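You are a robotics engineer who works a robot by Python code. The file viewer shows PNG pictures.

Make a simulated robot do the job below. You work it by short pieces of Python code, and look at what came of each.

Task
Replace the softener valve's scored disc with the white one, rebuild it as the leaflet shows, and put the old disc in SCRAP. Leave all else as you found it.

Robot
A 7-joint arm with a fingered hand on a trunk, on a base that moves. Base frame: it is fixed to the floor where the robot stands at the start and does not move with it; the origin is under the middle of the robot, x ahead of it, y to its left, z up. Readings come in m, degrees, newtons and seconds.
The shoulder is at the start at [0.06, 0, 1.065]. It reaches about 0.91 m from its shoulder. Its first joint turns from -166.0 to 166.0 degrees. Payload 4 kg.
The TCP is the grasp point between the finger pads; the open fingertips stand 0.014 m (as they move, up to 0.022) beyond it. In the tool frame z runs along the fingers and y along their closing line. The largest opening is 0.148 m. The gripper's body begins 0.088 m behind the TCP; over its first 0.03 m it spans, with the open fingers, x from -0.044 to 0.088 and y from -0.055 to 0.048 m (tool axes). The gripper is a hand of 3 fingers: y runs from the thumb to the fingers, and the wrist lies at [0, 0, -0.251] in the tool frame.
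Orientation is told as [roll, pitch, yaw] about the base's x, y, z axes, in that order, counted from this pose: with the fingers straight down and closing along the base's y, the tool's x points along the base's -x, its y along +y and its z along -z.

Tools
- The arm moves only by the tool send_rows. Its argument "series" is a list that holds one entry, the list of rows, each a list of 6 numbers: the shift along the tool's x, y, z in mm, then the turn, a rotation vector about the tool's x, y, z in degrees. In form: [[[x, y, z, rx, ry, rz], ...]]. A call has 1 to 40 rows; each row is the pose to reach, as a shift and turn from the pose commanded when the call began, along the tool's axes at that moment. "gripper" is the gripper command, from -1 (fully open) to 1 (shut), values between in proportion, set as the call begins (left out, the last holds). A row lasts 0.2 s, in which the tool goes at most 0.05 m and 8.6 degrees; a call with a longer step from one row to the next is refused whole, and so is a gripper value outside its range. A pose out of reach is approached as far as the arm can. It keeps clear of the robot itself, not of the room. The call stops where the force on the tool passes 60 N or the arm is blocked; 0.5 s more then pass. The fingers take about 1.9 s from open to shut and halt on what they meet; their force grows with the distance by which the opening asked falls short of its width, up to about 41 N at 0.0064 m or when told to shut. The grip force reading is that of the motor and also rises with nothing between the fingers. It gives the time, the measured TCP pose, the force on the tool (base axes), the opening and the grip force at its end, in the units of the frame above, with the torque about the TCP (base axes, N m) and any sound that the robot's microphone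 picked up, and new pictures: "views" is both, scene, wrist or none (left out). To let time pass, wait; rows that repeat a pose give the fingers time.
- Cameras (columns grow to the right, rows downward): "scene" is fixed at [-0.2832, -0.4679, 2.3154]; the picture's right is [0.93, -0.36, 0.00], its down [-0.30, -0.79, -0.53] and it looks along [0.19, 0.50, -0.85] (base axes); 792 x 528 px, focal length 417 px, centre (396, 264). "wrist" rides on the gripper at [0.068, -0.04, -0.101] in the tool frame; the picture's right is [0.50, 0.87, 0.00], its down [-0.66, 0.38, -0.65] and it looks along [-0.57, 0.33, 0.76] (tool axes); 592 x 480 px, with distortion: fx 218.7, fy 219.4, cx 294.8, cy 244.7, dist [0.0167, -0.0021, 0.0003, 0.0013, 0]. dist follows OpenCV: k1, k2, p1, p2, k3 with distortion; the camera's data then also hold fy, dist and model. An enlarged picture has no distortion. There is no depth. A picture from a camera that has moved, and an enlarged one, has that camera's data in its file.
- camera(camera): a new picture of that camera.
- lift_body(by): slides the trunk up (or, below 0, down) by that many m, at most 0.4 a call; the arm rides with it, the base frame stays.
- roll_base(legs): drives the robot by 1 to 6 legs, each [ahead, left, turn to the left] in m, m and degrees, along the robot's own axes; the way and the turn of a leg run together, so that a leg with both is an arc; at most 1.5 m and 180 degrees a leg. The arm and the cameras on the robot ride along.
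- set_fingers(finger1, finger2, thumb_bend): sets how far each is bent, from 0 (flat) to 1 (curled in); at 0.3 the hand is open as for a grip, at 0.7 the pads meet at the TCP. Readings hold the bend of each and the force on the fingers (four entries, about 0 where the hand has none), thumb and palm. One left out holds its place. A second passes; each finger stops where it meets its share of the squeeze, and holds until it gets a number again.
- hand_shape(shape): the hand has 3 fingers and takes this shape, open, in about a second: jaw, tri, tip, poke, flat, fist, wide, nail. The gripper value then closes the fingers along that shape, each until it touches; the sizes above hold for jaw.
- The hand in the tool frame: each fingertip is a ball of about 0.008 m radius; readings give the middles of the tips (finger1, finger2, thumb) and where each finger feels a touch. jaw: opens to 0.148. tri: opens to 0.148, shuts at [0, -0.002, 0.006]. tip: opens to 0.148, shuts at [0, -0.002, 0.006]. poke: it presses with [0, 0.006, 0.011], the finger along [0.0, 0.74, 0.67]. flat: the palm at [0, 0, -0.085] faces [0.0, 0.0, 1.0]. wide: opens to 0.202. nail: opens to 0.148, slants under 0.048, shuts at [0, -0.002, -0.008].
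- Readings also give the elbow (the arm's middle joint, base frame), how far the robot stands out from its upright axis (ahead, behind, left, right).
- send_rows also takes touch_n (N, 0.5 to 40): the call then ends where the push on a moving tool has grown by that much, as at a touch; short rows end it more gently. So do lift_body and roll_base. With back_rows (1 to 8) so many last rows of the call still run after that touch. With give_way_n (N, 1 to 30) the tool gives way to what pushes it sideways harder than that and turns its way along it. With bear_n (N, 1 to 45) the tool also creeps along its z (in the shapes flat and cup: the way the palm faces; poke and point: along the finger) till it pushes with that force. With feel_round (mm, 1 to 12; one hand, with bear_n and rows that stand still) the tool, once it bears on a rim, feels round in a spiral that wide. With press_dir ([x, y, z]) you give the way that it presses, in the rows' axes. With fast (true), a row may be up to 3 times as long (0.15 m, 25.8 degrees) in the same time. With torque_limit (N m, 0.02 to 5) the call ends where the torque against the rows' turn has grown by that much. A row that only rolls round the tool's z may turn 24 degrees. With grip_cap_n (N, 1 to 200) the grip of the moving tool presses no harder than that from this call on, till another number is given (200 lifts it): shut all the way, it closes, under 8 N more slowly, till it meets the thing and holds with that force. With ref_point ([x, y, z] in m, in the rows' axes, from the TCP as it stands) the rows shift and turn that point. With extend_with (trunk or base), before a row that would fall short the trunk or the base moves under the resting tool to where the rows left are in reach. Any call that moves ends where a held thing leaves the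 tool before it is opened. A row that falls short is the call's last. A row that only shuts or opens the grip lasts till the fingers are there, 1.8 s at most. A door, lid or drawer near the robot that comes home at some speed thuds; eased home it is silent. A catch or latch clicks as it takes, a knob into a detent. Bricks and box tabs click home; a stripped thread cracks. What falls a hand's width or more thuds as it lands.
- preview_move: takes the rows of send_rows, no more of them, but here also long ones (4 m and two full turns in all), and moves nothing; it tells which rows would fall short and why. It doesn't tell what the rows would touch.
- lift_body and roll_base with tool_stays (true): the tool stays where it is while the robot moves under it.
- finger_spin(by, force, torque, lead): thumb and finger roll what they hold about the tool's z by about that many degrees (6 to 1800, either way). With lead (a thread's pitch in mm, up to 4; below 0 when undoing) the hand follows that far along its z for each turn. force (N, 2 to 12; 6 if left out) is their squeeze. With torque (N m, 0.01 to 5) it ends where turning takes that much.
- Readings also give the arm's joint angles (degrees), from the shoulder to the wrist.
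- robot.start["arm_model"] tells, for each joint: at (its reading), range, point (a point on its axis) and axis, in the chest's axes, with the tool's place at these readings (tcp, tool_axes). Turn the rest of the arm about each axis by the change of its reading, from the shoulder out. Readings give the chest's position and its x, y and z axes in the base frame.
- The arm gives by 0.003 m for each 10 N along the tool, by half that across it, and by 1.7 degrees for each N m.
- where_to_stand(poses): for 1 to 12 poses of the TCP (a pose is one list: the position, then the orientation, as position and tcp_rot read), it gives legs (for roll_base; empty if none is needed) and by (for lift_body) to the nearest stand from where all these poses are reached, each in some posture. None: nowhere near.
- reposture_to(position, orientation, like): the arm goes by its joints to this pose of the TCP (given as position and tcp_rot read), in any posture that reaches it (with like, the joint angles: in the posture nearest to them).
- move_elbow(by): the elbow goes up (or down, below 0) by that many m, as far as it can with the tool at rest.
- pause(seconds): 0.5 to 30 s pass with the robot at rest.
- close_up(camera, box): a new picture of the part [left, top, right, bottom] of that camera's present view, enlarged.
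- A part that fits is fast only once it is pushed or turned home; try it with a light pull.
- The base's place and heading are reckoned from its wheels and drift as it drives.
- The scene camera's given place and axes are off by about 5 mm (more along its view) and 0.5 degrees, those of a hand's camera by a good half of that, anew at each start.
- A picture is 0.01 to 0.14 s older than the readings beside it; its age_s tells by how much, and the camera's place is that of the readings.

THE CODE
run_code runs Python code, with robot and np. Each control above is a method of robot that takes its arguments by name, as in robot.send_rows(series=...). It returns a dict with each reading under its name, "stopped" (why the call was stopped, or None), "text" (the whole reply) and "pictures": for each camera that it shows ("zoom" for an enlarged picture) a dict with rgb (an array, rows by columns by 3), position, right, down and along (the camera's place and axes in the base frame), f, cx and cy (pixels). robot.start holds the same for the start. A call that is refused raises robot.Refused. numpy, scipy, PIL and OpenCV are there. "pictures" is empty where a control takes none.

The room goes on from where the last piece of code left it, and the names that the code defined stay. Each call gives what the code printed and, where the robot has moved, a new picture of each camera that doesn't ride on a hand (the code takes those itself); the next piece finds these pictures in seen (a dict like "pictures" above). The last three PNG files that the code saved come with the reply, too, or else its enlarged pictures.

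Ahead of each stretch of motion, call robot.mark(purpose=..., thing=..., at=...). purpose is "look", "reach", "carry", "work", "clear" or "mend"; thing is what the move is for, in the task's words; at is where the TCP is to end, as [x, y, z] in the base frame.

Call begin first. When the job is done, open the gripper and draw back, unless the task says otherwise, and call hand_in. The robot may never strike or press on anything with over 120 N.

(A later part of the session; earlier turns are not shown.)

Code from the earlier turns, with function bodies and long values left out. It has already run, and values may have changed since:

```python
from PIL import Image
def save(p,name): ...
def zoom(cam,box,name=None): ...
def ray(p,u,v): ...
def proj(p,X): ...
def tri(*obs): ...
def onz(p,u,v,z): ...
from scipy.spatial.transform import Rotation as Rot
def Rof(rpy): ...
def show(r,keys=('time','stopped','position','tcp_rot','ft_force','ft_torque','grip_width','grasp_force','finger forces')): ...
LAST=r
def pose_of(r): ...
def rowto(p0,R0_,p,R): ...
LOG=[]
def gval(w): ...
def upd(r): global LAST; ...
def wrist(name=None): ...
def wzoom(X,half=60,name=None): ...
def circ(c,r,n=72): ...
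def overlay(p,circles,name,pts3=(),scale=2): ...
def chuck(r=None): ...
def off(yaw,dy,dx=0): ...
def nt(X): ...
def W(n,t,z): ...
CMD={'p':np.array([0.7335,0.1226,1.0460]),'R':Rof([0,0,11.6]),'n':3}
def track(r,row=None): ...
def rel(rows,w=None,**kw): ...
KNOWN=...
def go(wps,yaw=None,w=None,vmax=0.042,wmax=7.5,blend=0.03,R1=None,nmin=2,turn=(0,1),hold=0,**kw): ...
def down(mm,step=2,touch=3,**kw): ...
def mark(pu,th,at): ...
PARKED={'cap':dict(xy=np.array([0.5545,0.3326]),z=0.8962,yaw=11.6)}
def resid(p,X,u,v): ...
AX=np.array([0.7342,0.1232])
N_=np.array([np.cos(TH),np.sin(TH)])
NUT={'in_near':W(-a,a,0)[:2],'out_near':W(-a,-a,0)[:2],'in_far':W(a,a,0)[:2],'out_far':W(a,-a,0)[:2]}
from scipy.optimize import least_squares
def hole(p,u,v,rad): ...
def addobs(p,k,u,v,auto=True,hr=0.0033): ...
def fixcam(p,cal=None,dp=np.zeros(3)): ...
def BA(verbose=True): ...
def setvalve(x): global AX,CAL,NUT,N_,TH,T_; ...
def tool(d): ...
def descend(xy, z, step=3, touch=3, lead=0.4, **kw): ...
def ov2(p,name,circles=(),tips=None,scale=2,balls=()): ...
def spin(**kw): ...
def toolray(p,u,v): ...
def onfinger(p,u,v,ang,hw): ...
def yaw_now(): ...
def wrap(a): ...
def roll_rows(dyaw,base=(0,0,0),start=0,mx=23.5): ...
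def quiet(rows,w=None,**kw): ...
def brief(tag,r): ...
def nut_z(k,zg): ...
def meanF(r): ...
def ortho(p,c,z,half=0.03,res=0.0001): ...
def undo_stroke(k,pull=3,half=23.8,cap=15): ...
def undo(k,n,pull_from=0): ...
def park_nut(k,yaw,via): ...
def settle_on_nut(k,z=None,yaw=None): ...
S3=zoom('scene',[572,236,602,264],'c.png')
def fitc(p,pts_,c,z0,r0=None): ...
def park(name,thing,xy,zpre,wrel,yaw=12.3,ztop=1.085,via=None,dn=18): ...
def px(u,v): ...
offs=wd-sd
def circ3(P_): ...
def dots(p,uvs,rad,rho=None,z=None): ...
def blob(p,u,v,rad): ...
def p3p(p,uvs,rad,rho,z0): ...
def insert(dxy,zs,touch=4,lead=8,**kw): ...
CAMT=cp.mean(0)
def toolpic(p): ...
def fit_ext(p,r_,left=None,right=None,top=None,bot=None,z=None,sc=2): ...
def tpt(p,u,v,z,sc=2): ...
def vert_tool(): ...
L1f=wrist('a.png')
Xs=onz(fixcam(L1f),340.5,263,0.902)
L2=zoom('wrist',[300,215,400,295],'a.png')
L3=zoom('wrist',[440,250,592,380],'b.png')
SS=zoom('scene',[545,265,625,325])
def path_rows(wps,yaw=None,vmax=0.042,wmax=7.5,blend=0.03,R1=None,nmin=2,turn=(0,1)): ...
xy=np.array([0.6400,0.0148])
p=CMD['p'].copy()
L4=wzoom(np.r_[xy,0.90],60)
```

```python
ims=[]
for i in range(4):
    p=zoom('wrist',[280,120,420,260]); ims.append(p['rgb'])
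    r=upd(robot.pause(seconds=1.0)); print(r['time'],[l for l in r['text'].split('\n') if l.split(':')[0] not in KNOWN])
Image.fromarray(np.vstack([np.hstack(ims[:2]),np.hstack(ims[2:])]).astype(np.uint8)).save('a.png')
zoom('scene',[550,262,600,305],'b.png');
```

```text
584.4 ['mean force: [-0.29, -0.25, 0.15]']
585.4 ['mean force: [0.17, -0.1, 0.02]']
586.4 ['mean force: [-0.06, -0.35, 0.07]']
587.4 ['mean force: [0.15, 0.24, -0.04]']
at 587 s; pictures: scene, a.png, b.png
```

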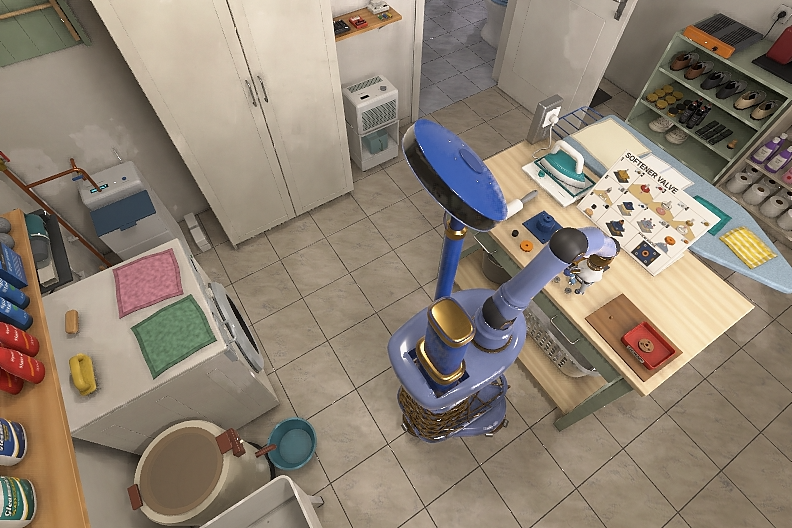

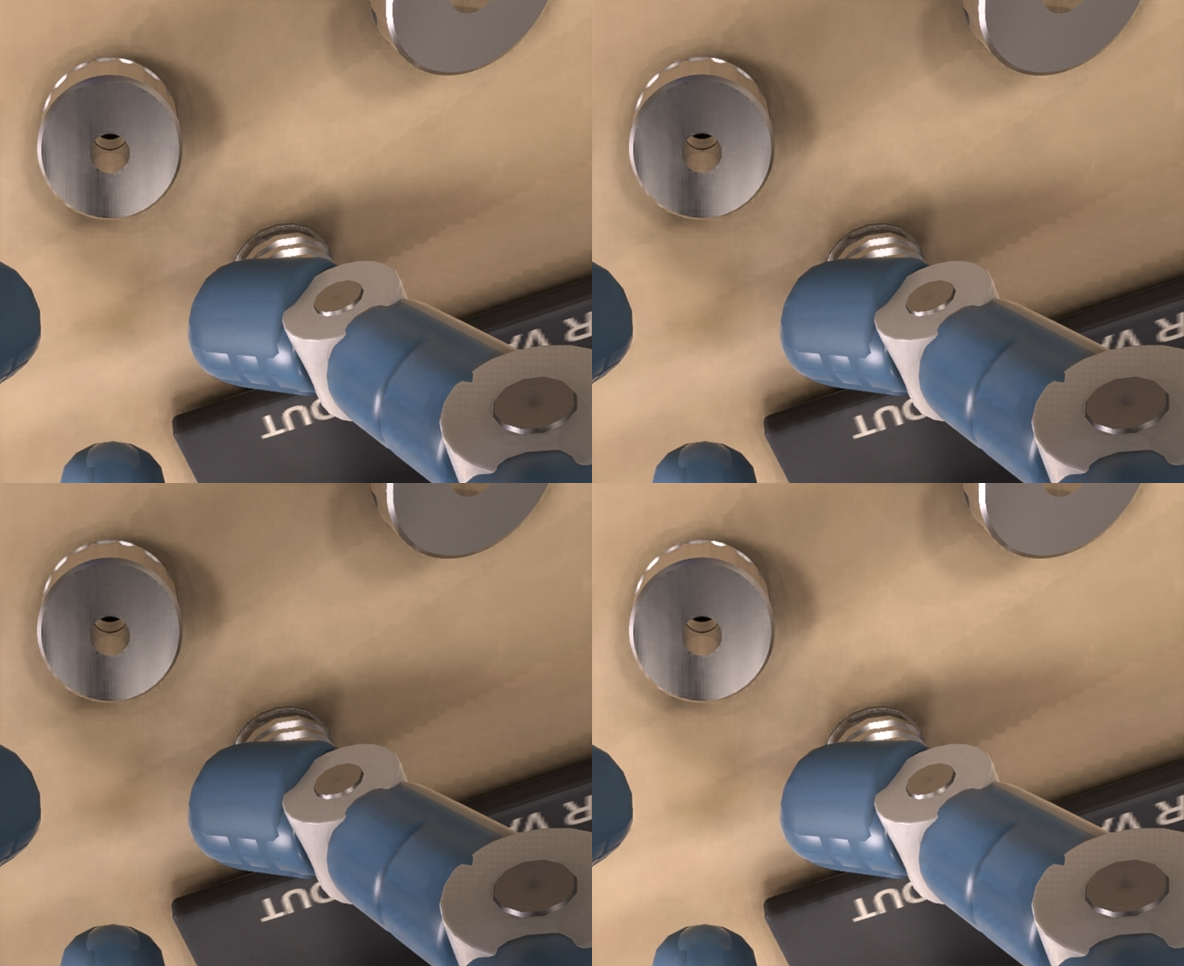

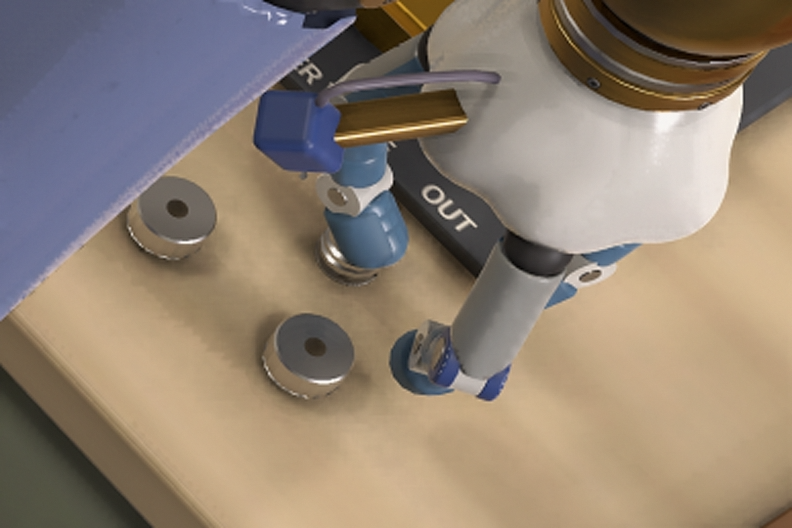

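```python
def fit_world(p,r_,z,c0,left=None,right=None,top=None,bot=None,sc=2):
    q=fixcam(p)
    def f(x):
        uv=(proj(q,circ([x[0],x[1],z],r_,180))+0.5)*sc-0.5; res=[]
        for val,m in ((left,uv[:,0].min()),(right,uv[:,0].max()),(top,uv[:,1].min()),(bot,uv[:,1].max())):
            if val is not None: res.append(m-val)
        return res+[0,0]
    s=least_squares(f,c0,x_scale=0.001); print(s.x,np.round(s.fun,1)); return s.x
xy=fit_world(L4,0.0105,0.884,xy,left=870,right=1108,top=300); print(nt(xy))
mark('mend','spring',np.r_[xy,0.899])
p=CMD['p'].copy()
go([[p[0],p[1],0.965],np.r_[xy,0.965],np.r_[xy,0.945]],yaw=-20,w=0.031,blend=0.008,vmax=0.016,turn=(0.4,0.9))
L5=wzoom(np.r_[xy,0.90],70); ov2(L5,'a.png',[(*xy,0.902,0.0105),(*xy,0.884,0.0105)]); wrist('b.png');
```

```text
[0.6476 0.0493] [ 3.1 -3.1 -0.3  0.   0. ]
[-0.1003 -0.0542]
time: 589.5 | stopped: None | position: [0.6484, 0.0496, 0.9474] | tcp_rot: [0.1, 0.0, -19.8] | ft_force: [-0.5, -0.2, -0.4] | ft_torque: [0.0, -0.01, 0.0] | grip_width: 0.0311 | grasp_force: 0.1 | finger forces: [0.0, 0.0, 0.1, 0.0, 0.1, 0.0]
   innov mm [0.8 0.3 2.4] cmd [0.6479 0.0494 0.9457]
at 590 s; pictures: scene, a.png, b.png
```

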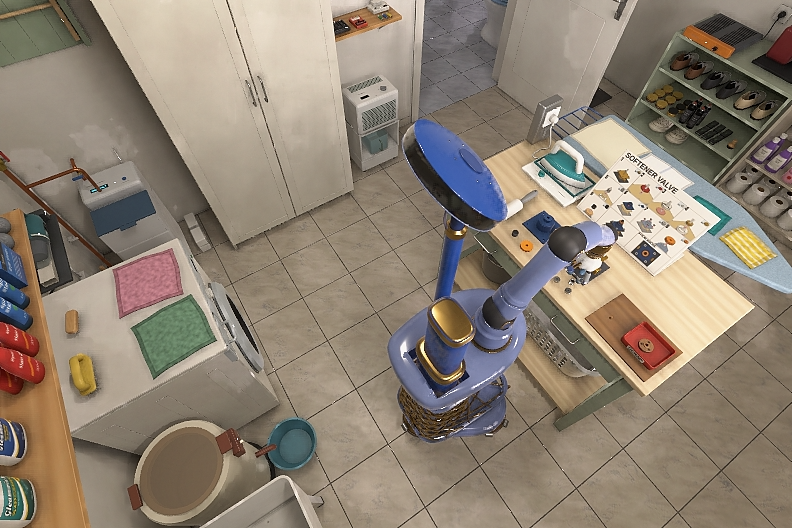

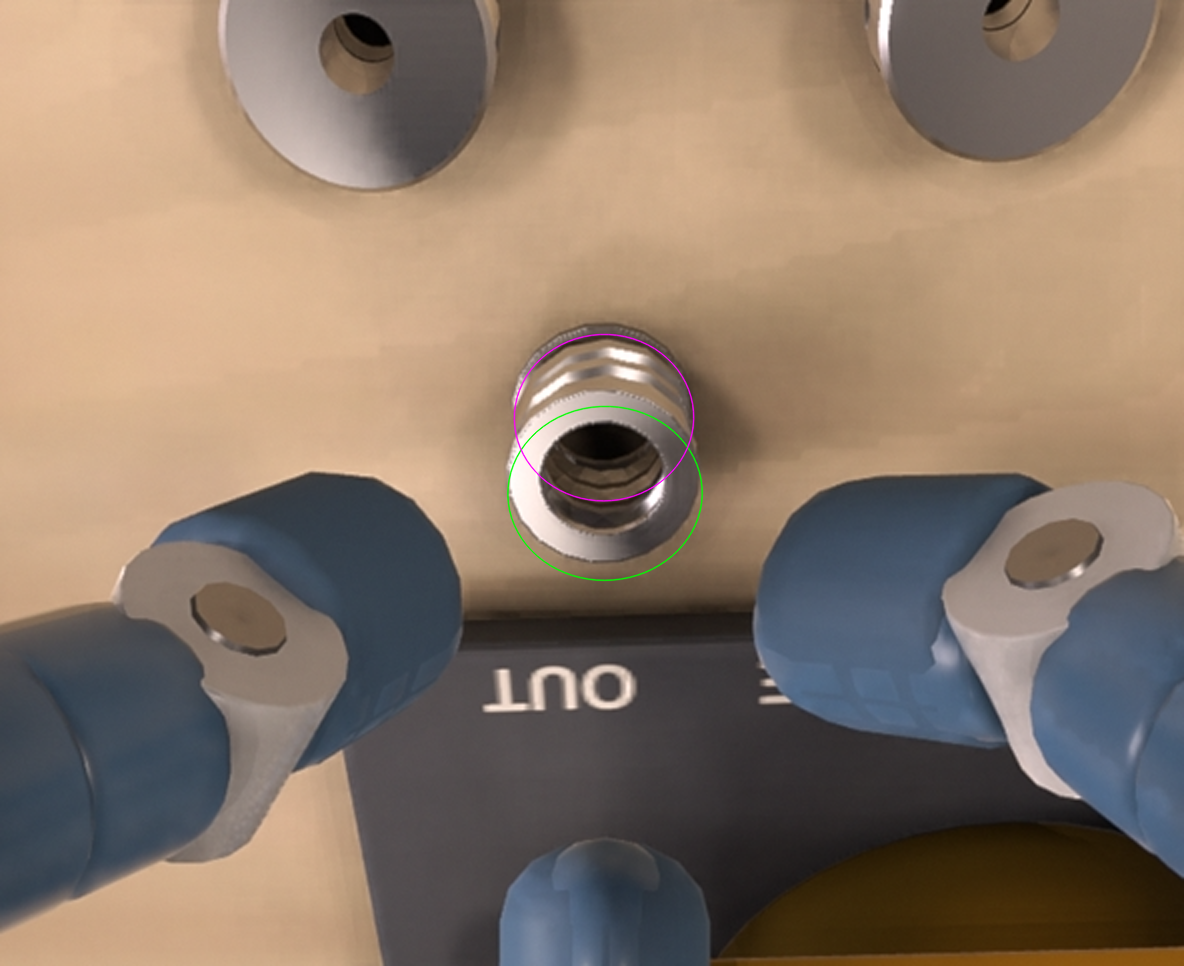

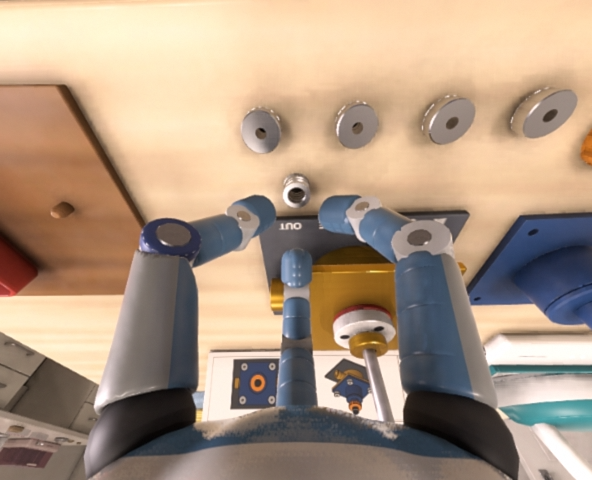

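```python
sv=fit_ext(L5,0.0105,508,699,390,563)
zt=(CMD['p'][2]+LAST['position'][2]+L5['position'][2]+CAMT[2])/3
sv=fit_ext(L5,0.0105,508,699,390,563,z=zt-0.901)
d=CMD['R']@(sv-[0.0005,0.0005,0]); xy=CMD['p'][:2]+d[:2]; print(xy,nt(xy),zt)
sh=list(tool([d[0],d[1],0]))
rel([sh+[0,0,0]]+roll_rows(-47.7,sh,mx=23.9),w=0.028)
rel([[0,0,z,0,0,0] for z in (4,9,14,19,24,28)],touch_n=2)
L6=wzoom(np.r_[xy,0.90],70); ov2(L6,'a.png',[(*xy,0.901,0.0105),(*xy,0.884,0.0105)]); wrist('b.png');
```

```text
tool mm [-0.  -0.2 47.9] res [-0.1  0.1  0.1 -0.1  0.   0. ]
tool mm [ 1.1 -0.8 45.4] res [-1.7  1.7 -1.1  1.5  0.   0. ]
[0.6469 0.0484] [-0.1013 -0.0549] 0.9464330758138654
time: 590.6 | stopped: None | position: [0.6474, 0.0486, 0.9468] | tcp_rot: [0.1, -0.3, -67.9] | ft_force: [0.4, -0.3, 0.5] | ft_torque: [0.01, 0.02, 0.01] | grip_width: 0.0278 | grasp_force: 0.1 | finger forces: [0.0, 0.1, 0.0, 0.1, 0.1, 0.0]
   innov mm [0.5 0.2 1.1] cmd [0.647  0.0484 0.946 ]
time: 592.2 | stopped: None | position: [0.6468, 0.0491, 0.9178] | tcp_rot: [0.1, -0.2, -67.6] | ft_force: [-0.8, 1.1, 0.3] | ft_torque: [-0.02, -0.02, -0.01] | grip_width: 0.0279 | grasp_force: 0.1 | finger forces: [0.0, 0.0, 0.0, 0.0, 0.1, 0.1]
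   innov mm [-0.3  0.7 -0.2] cmd [0.647  0.0486 0.918 ]
at 592 s; pictures: scene, a.png, b.png
```

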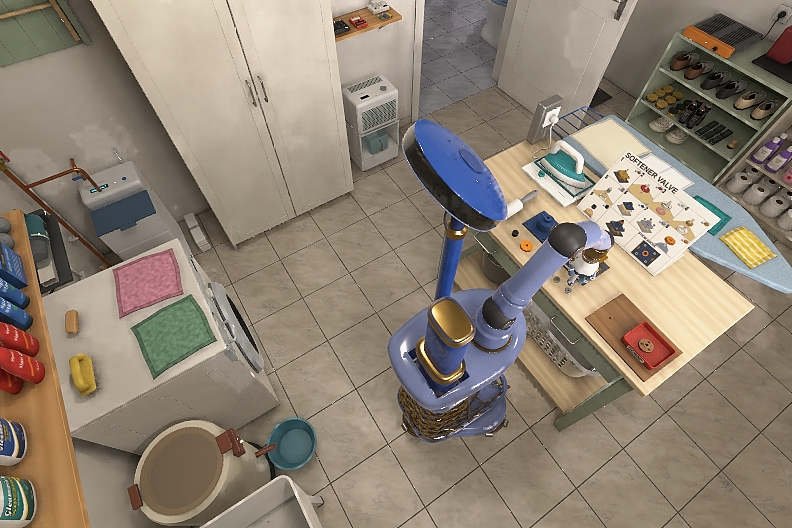

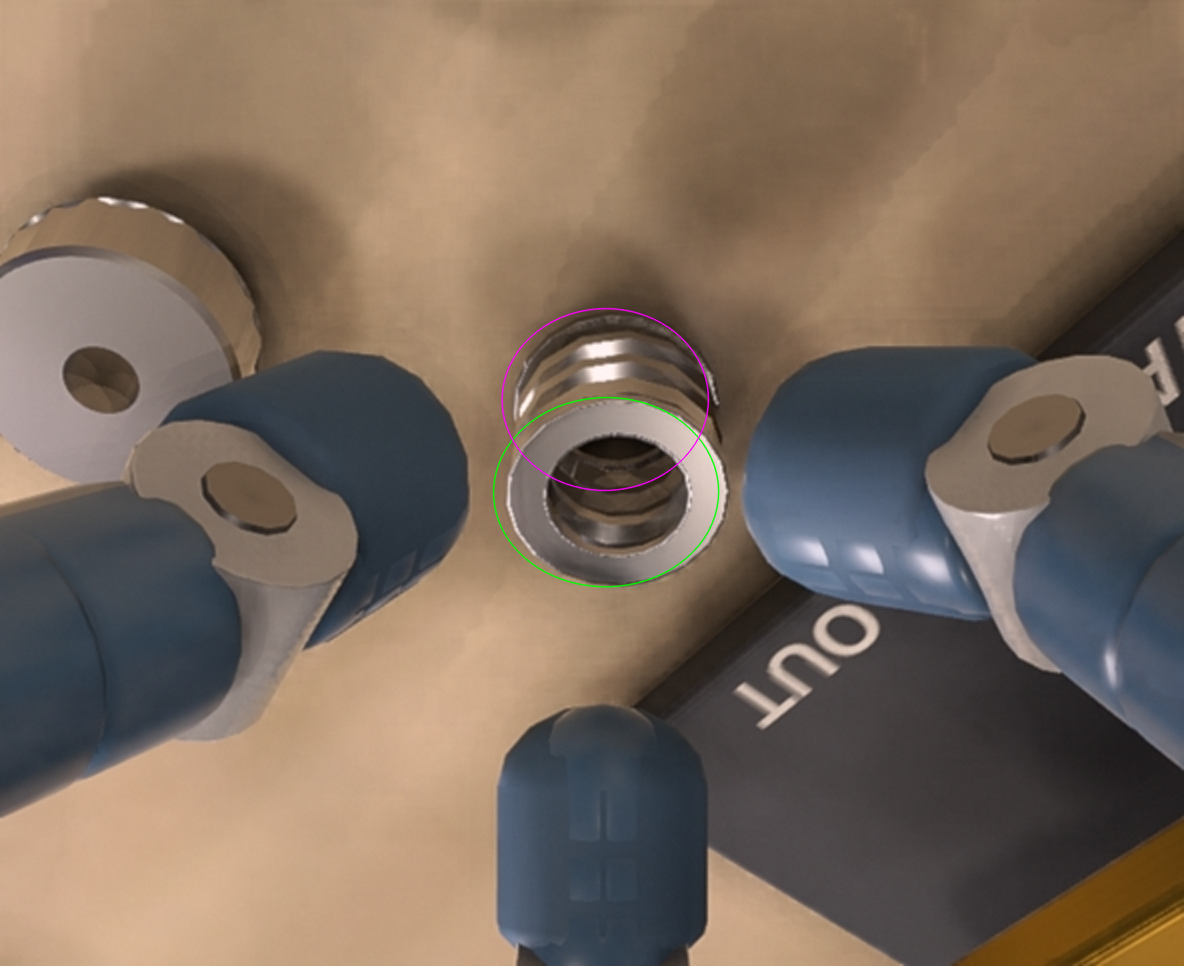

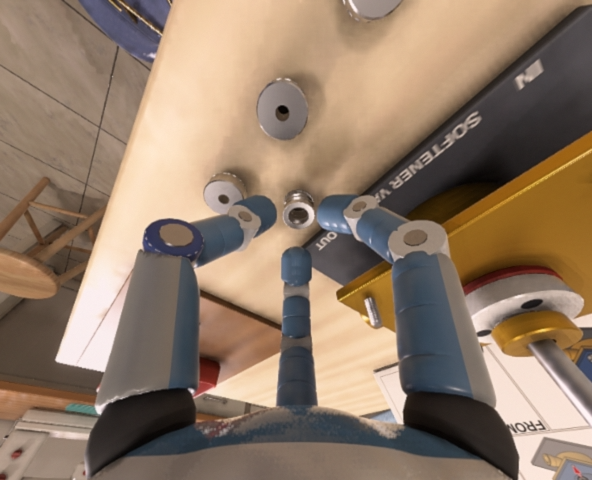

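```python
sv=fit_ext(L6,0.0104,507,729,398,586)
sv=fit_ext(L6,0.0104,507,729,398,586,z=0.0172)
dx,dy=(sv[:2]*1000-[0.5,0.5])*0.8
rel([[dx,dy,z,0,0,0] for z in (3,7,11,14.5,17.5)],touch_n=2)
rel([[0]*6]*3,gripper=1,grip_cap_n=10); c=chuck(); print(LAST.get('touch'))
L7=wzoom(np.r_[xy,0.895],55,'a.png')
```

```text
tool mm [ 2.3 -0.1 17.2] res [-0.2  0.2  0.3 -0.3  0.   0. ]
tool mm [ 2.3 -0.1 17.2] res [-0.3  0.3  0.2 -0.3  0.   0. ]
time: 593.6 | stopped: None | position: [0.6451, 0.0505, 0.9003] | tcp_rot: [0.1, -0.2, -67.6] | ft_force: [-0.1, -0.4, 0.5] | ft_torque: [-0.03, 0.01, 0.01] | grip_width: 0.0279 | grasp_force: 0.0 | finger forces: [0.1, 0.0, 0.0, 0.0, 0.0, 0.0]
   innov mm [-0.9  0.7 -0.2] cmd [0.6457 0.05   0.9004]
time: 595.2 | stopped: None | position: [0.6451, 0.0505, 0.9003] | tcp_rot: [0.2, -0.2, -67.6] | ft_force: [-0.3, 1.3, 0.4] | ft_torque: [0.0, 0.02, 0.0] | grip_width: 0.0153 | grasp_force: 9.9 | finger forces: [9.0, 9.0, 0.0, 0.1, 8.1, 0.1]
   >> mean force: [0.28, 0.07, 0.28]
   innov mm [-0.6  0.5 -0.1] cmd [0.6455 0.0501 0.9004]
chuck tool [-0.0011  0.0001  0.0062] dia 0.0151 world [0.6456 0.0495 0.8941] tips [[0.013, 0.0066, 0.006], [-0.0141, 0.0087, 0.0063], [-0.0006, -0.0155, 0.0062]]
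[[0.0083, 0.0045, 0.0065], [-0.0092, 0.0061, 0.006], [-0.0019, -0.0099, 0.0056]]
at 595 s; pictures: scene, a.png
```

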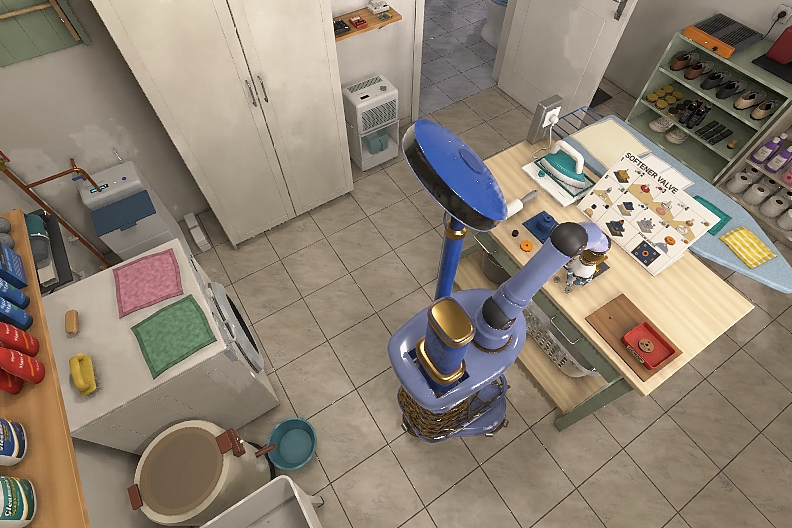

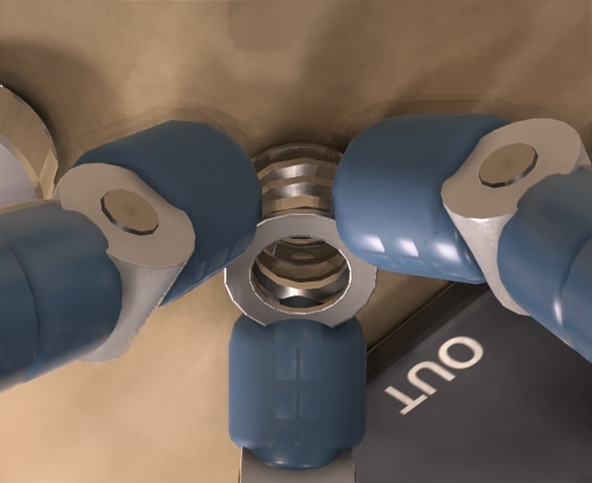

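```python
mark('carry','spring',np.r_[AX,0.987])
p=CMD['p'].copy()
go([np.r_[p[:2]-0.006*N_,0.93],np.r_[p[:2]-0.006*N_,1.04],W(-0.05,-0.025,1.098),W(0,0,1.098),W(0,0,1.083)],yaw=12.3,blend=0.025,vmax=0.034,wmax=8.4,turn=(0.28,0.92),hold=1)
chuck(); L8=wzoom(np.r_[AX,1.055],55); ov2(L8,'a.png',[(*AX,1.0374,0.0025)])
```

```text
time: 600.2 | stopped: None | position: [0.7352, 0.1223, 1.0828] | tcp_rot: [0.2, 0.0, 12.3] | ft_force: [0.3, -0.3, -0.8] | ft_torque: [0.0, -0.01, -0.01] | grip_width: 0.0161 | grasp_force: 10.4 | finger forces: [9.1, 10.8, 0.1, 0.1, 7.5, 0.0]
   innov mm [ 1.1 -1.4 -0.2] cmd [0.7344 0.1232 1.0829]
chuck tool [-0.0024  0.001   0.0054] dia 0.0147 world [0.7373 0.1238 1.0774] tips [[0.0115, 0.0075, 0.0051], [-0.0153, 0.0093, 0.0063], [0.0007, -0.0141, 0.0047]]
at 600 s; pictures: scene, a.png
```

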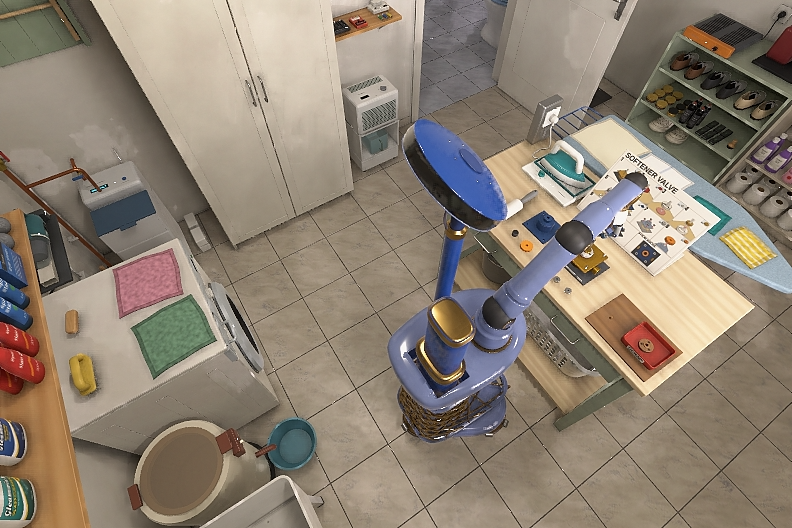

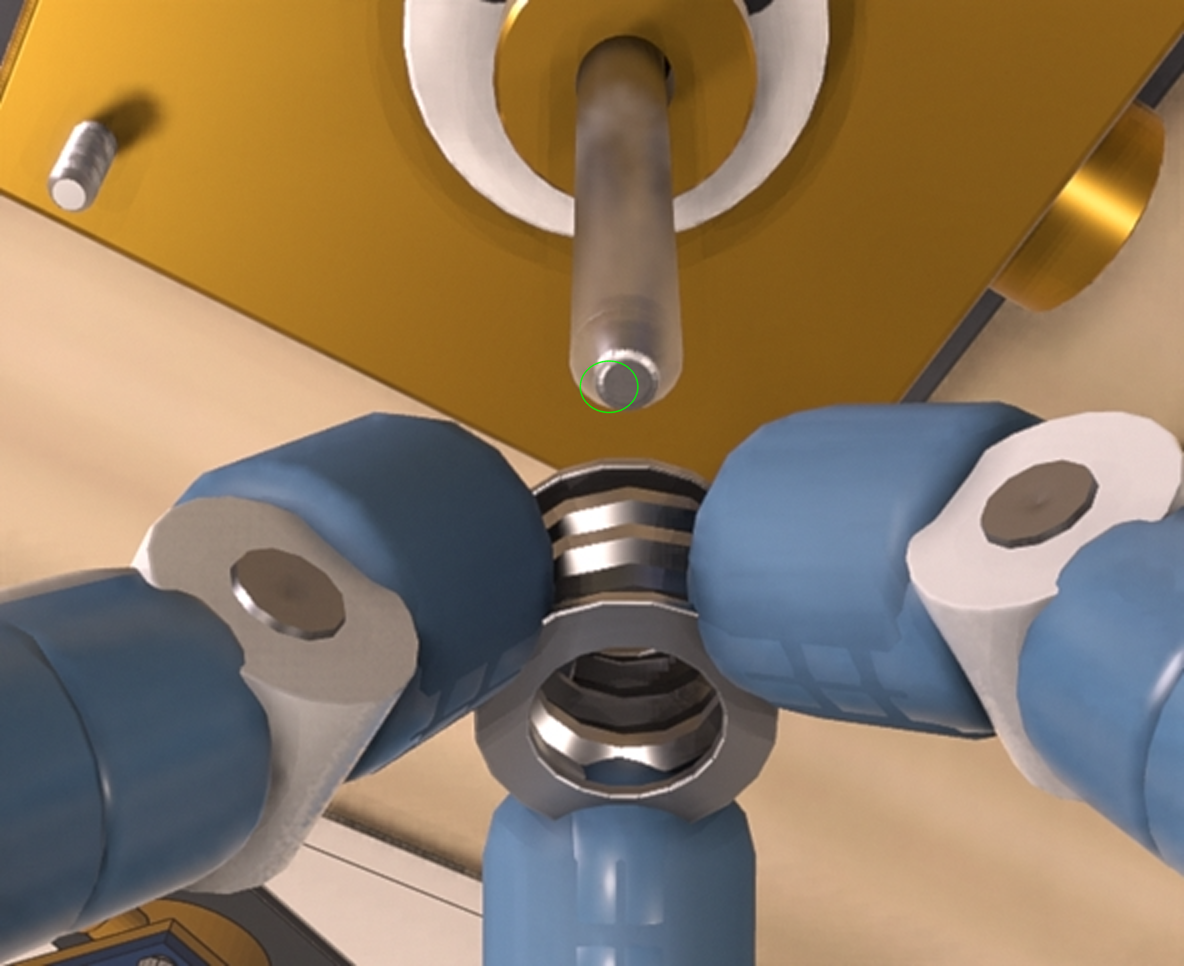

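```python
sv=fit_ext(L8,0.0104,475,778,600,None)
sbv=fit_ext(L8,0.0104,None,None,459,None,z=sv[2]+0.017)
def ztcp(p): return (CMD['p'][2]+LAST['position'][2]+p['position'][2]+CAMT[2])/3
zt=ztcp(L8); st=tpt(L8,627,383,zt-1.0374); print('stem',st*1000)
vt=vert_tool(); d=st-vt*(st[2]-sv[2]-0.017)/vt[2]-(sv+[0,0,0.017]); dw=CMD['R']@d; print('shift',dw*1000)
r=insert(dw[:2],[5,10,15,20,25,30,34,38,42,46]+list(range(51,90,5))+[90,93,95.5,98,100,102,104],touch=4,lead=20)
L9=wzoom(np.r_[AX,0.98],70,'a.png')
```

```text
tool mm [-1.5  1.4  0.1] res [0. 0. 0. 0. 0.]
tool mm [-1.5  0.9 17.1] res [0. 0. 0.]
stem [-0.4372  1.2756 45.6063]
shift [-1.0546 -0.3363 -0.0001]
time: 605.4 | stopped: stopped in row 24: the force on the tool changed by as much as was asked; the commanded pose now lies on the row's line, as far along as the tool got | position: [0.7327, 0.1228, 0.9879] | tcp_rot: [0.2, 0.0, 12.3] | ft_force: [-0.1, -0.7, 1.5] | ft_torque: [-0.01, 0.0, -0.01] | grip_width: 0.0157 | grasp_force: 9.7 | finger forces: [9.2, 11.5, 0.0, 0.1, 7.8, 0.1]
   >> stopped in row 24: the force on the tool changed by as much as was asked; the commanded pose now lies on the row's line, as far along as the tool got
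at 605 s; pictures: scene, a.png
```

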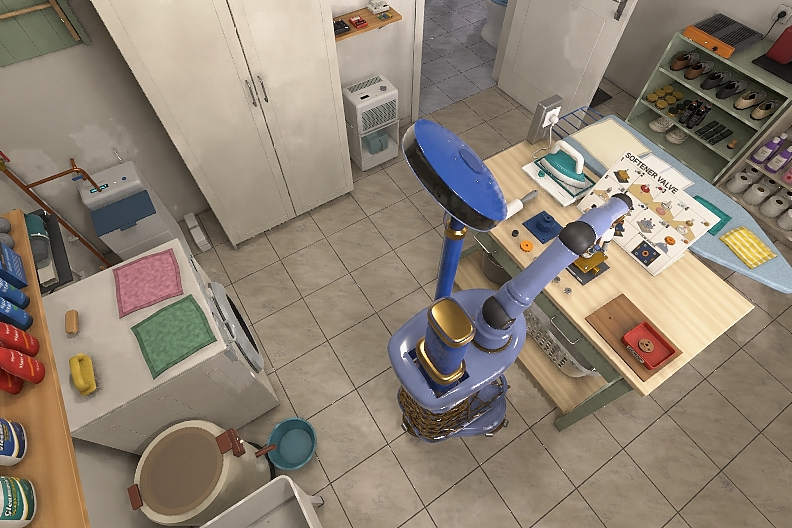

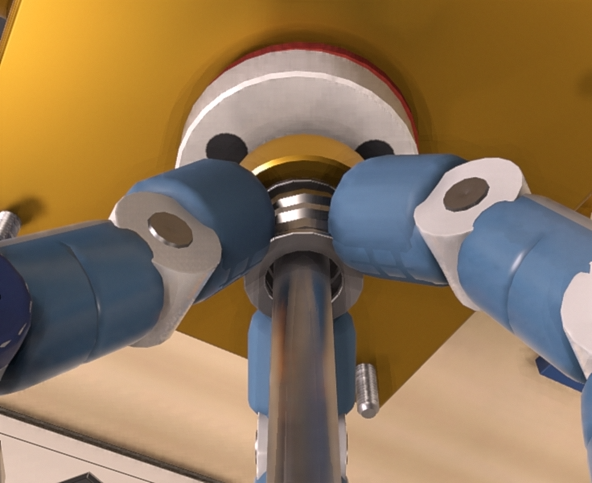

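```python
mark('clear','spring',CMD['p'])
rel([[0]*6],w=0.036)
xy=PARKED['cover']['xy']
mark('reach','blue cover',np.r_[xy,0.9235])
p=CMD['p'].copy()
go([[p[0],p[1],1.085],np.r_[xy,1.07],np.r_[xy,0.955]],yaw=12.3,w=0.080,blend=0.02,vmax=0.04,hold=1)
S5=zoom('scene',[572,236,602,264]); Image.fromarray(np.hstack([S3['rgb'],S5['rgb']]).astype(np.uint8)).save('b.png')
M1=wzoom(np.r_[xy,0.91],150); ov2(M1,'a.png',[(*xy,0.9345,0.032),(*xy,0.948,0.016)]+[(*(NUT[k]-AX+xy),0.8925,0.004) for k in NUT])
```

```text
time: 606.8 | stopped: None | position: [0.7328, 0.1229, 0.9877] | tcp_rot: [0.2, 0.0, 12.3] | ft_force: [-0.8, 0.1, 0.8] | ft_torque: [0.02, 0.01, 0.02] | grip_width: 0.0362 | grasp_force: 0.0 | finger forces: [0.0, 0.0, 0.0, 0.0, 0.1, 0.0]
   >> mean force: [0.14, 0.05, 0.47]
   innov mm [ 0.1  0.1 -0.2] cmd [0.7328 0.1229 0.9878]
time: 610.7 | stopped: None | position: [0.688, 0.3228, 0.9562] | tcp_rot: [0.2, 0.0, 12.3] | ft_force: [-0.2, 0.6, 0.8] | ft_torque: [0.02, 0.02, -0.02] | grip_width: 0.0792 | grasp_force: 0.0 | finger forces: [0.0, 0.0, 0.1, 0.0, 0.0, 0.0]
   innov mm [-0.3  0.2  1.2] cmd [0.6882 0.3227 0.9554]
at 611 s; pictures: scene, b.png, a.png
```

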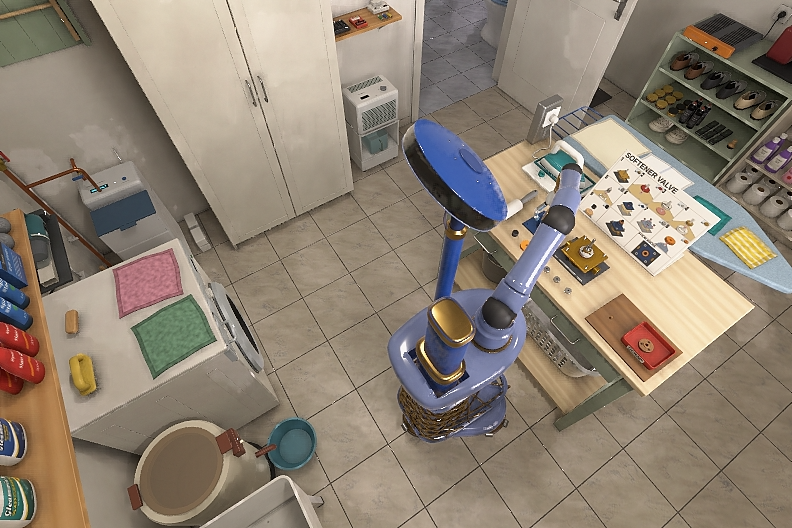

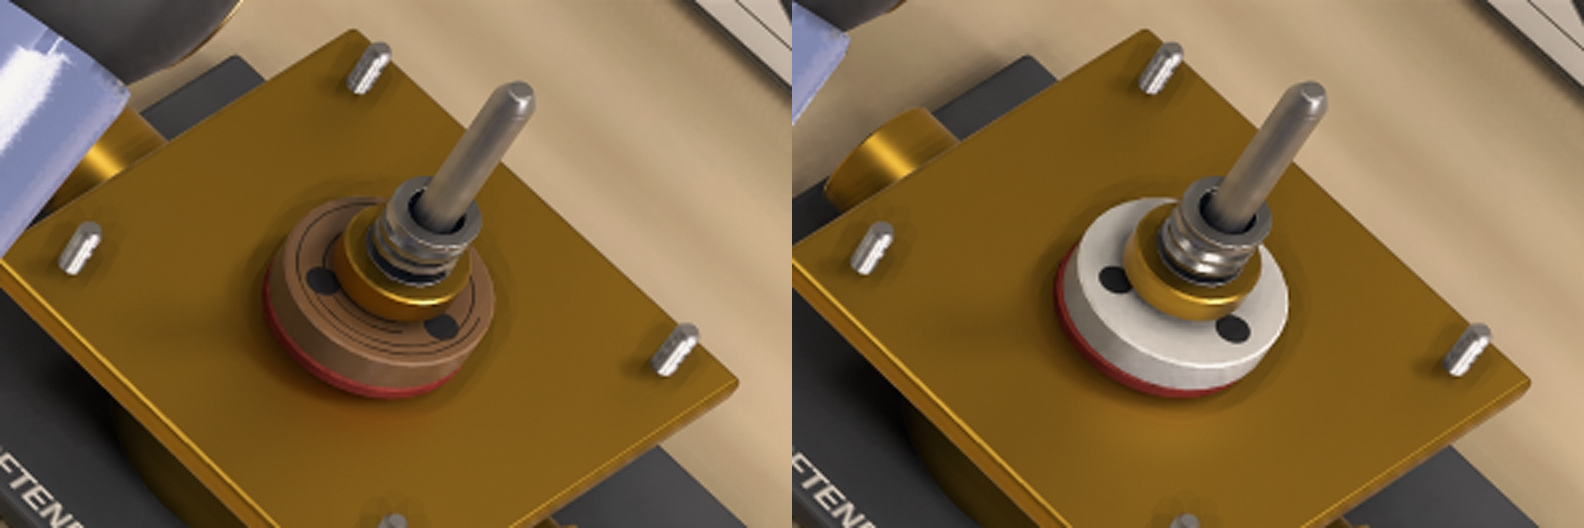

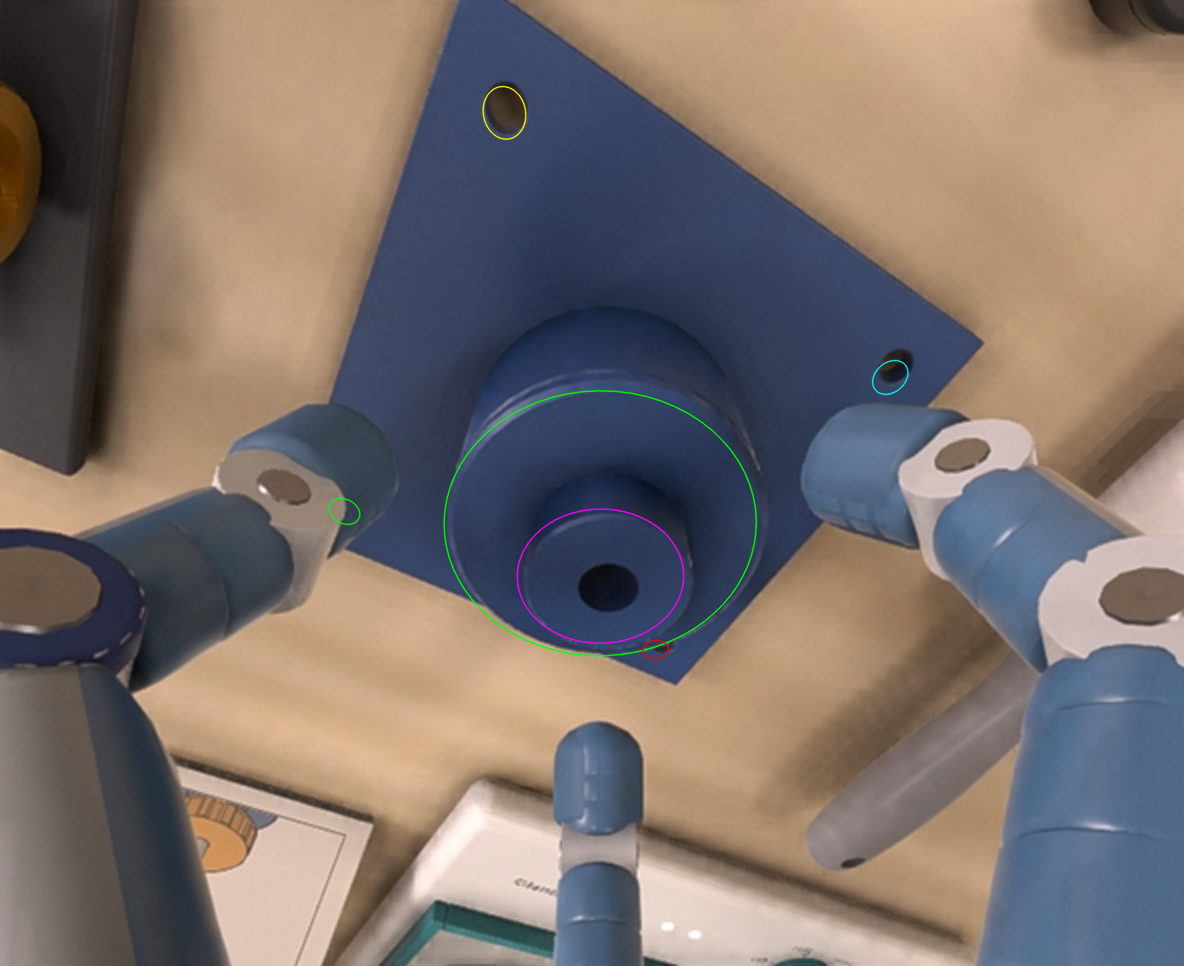

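```python
zt=ztcp(M1); cv_=tpt(M1,608,587,zt-0.948); print(cv_*1000)
dx,dy=(cv_[:2]*1000-[0.5,0.8])
rel([[dx*s,dy*s,z,0,0,0] for s,z in ((0.4,6),(0.8,16),(1,26),(1,32.5))],w=0.074)
rel([[0]*6]*3,gripper=1,grip_cap_n=25); c=chuck(); print(LAST.get('touch'))
mark('carry','blue cover',np.r_[AX,0.983])
p=CMD['p'].copy()
go([[p[0],p[1],1.11],W(0,0,1.115),W(0,0,1.095)],yaw=12.3,blend=0.025,vmax=0.034,hold=1)
chuck(); M2=wzoom(np.r_[AX,1.06],170,'a.png'); M2f=wrist('b.png')
S6=zoom('scene',[560,215,625,280],'c.png')
```

```text
[-1.1244  2.3073  7.8264]
time: 611.9 | stopped: None | position: [0.6899, 0.3234, 0.9231] | tcp_rot: [0.2, 0.0, 12.3] | ft_force: [-0.1, -0.1, -0.3] | ft_torque: [-0.01, 0.01, 0.01] | grip_width: 0.0735 | grasp_force: 0.0 | finger forces: [0.0, 0.0, 0.0, 0.1, 0.0, 0.1]
   innov mm [ 0.5 -1.2  0.2] cmd [0.6896 0.3242 0.923 ]
time: 614.0 | stopped: None | position: [0.69, 0.3238, 0.9233] | tcp_rot: [0.1, 0.1, 12.3] | ft_force: [0.1, -0.6, -0.4] | ft_torque: [0.01, 0.02, -0.01] | grip_width: 0.059 | grasp_force: 24.9 | finger forces: [22.5, 21.4, 0.0, 0.0, 21.5, 0.2]
   >> mean force: [-0.26, 0.04, -0.1]
   innov mm [ 0.4 -0.4  0.3] cmd [0.6897 0.3241 0.9231]
chuck tool [ 0.0018 -0.0002  0.0055] dia 0.0574 world [0.6883 0.3232 0.9178] tips [[0.0325, 0.0199, 0.0061], [-0.0308, 0.0167, 0.0048], [-0.0008, -0.0368, 0.0055]]
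[[0.0286, 0.0181, 0.0061], [-0.0261, 0.0137, 0.0059], [0.0007, -0.0323, 0.0059]]
time: 617.9 | stopped: None | position: [0.7343, 0.124, 1.0956] | tcp_rot: [-0.1, 0.1, 12.4] | ft_force: [0.0, 0.5, -2.1] | ft_torque: [0.0, 0.01, -0.02] | grip_width: 0.059 | grasp_force: 25.5 | finger forces: [25.1, 21.0, 0.1, 0.0, 21.9, 0.0]
   innov mm [0.2 0.3 0.6] cmd [0.7342 0.1238 1.0952]
chuck tool [ 0.0021 -0.0004  0.0054] dia 0.0571 world [0.7323 0.1232 1.0902] tips [[0.0325, 0.0199, 0.0061], [-0.0298, 0.0174, 0.0045], [-0.0008, -0.0368, 0.0055]]
at 618 s; pictures: scene, a.png, b.png, c.png
```

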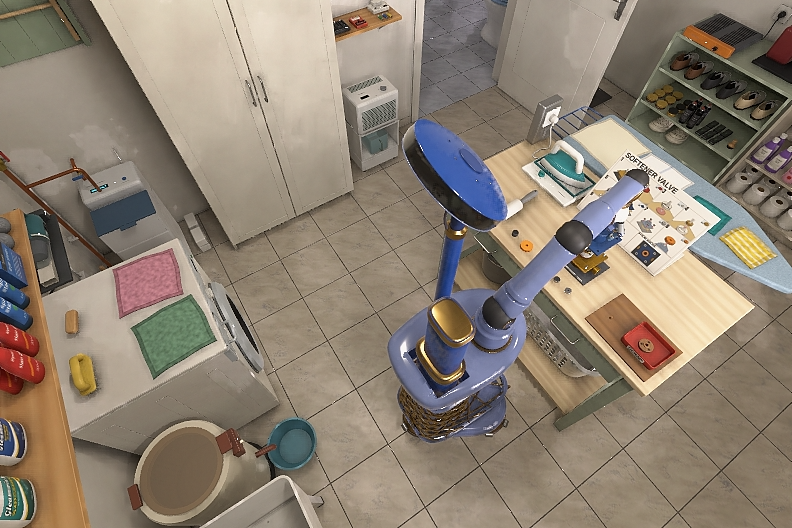

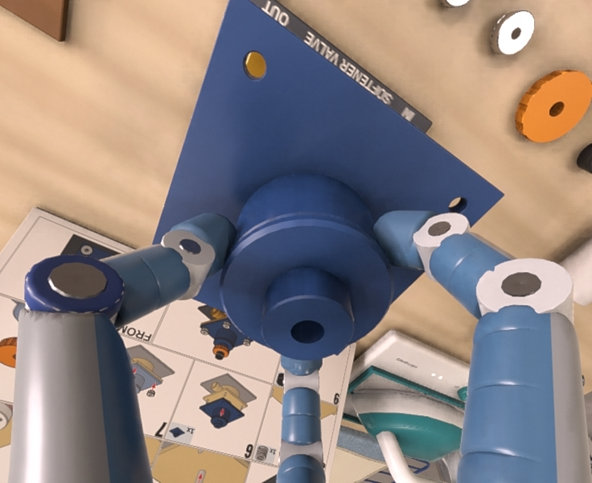

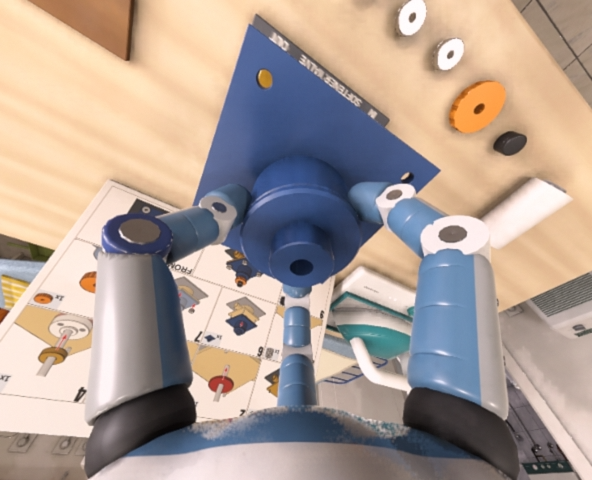

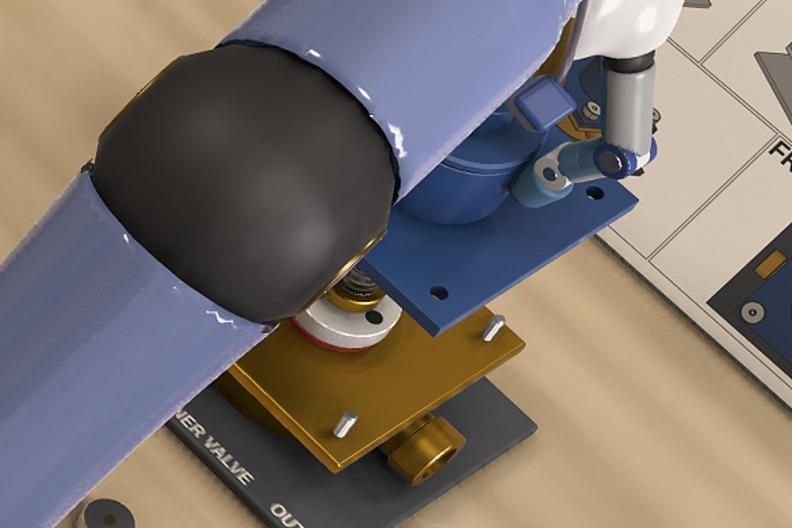

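```python
Z1=zoom('wrist',[225,5,315,95],'a.png'); Z2=zoom('wrist',[365,105,455,195],'b.png'); Z3=zoom('wrist',[255,215,345,305],'c.png')
for z_ in (Z1,Z2,Z3): z_['tcp']=M2f['tcp']
```

```text
at 618 s; pictures: a.png, b.png, c.png
```

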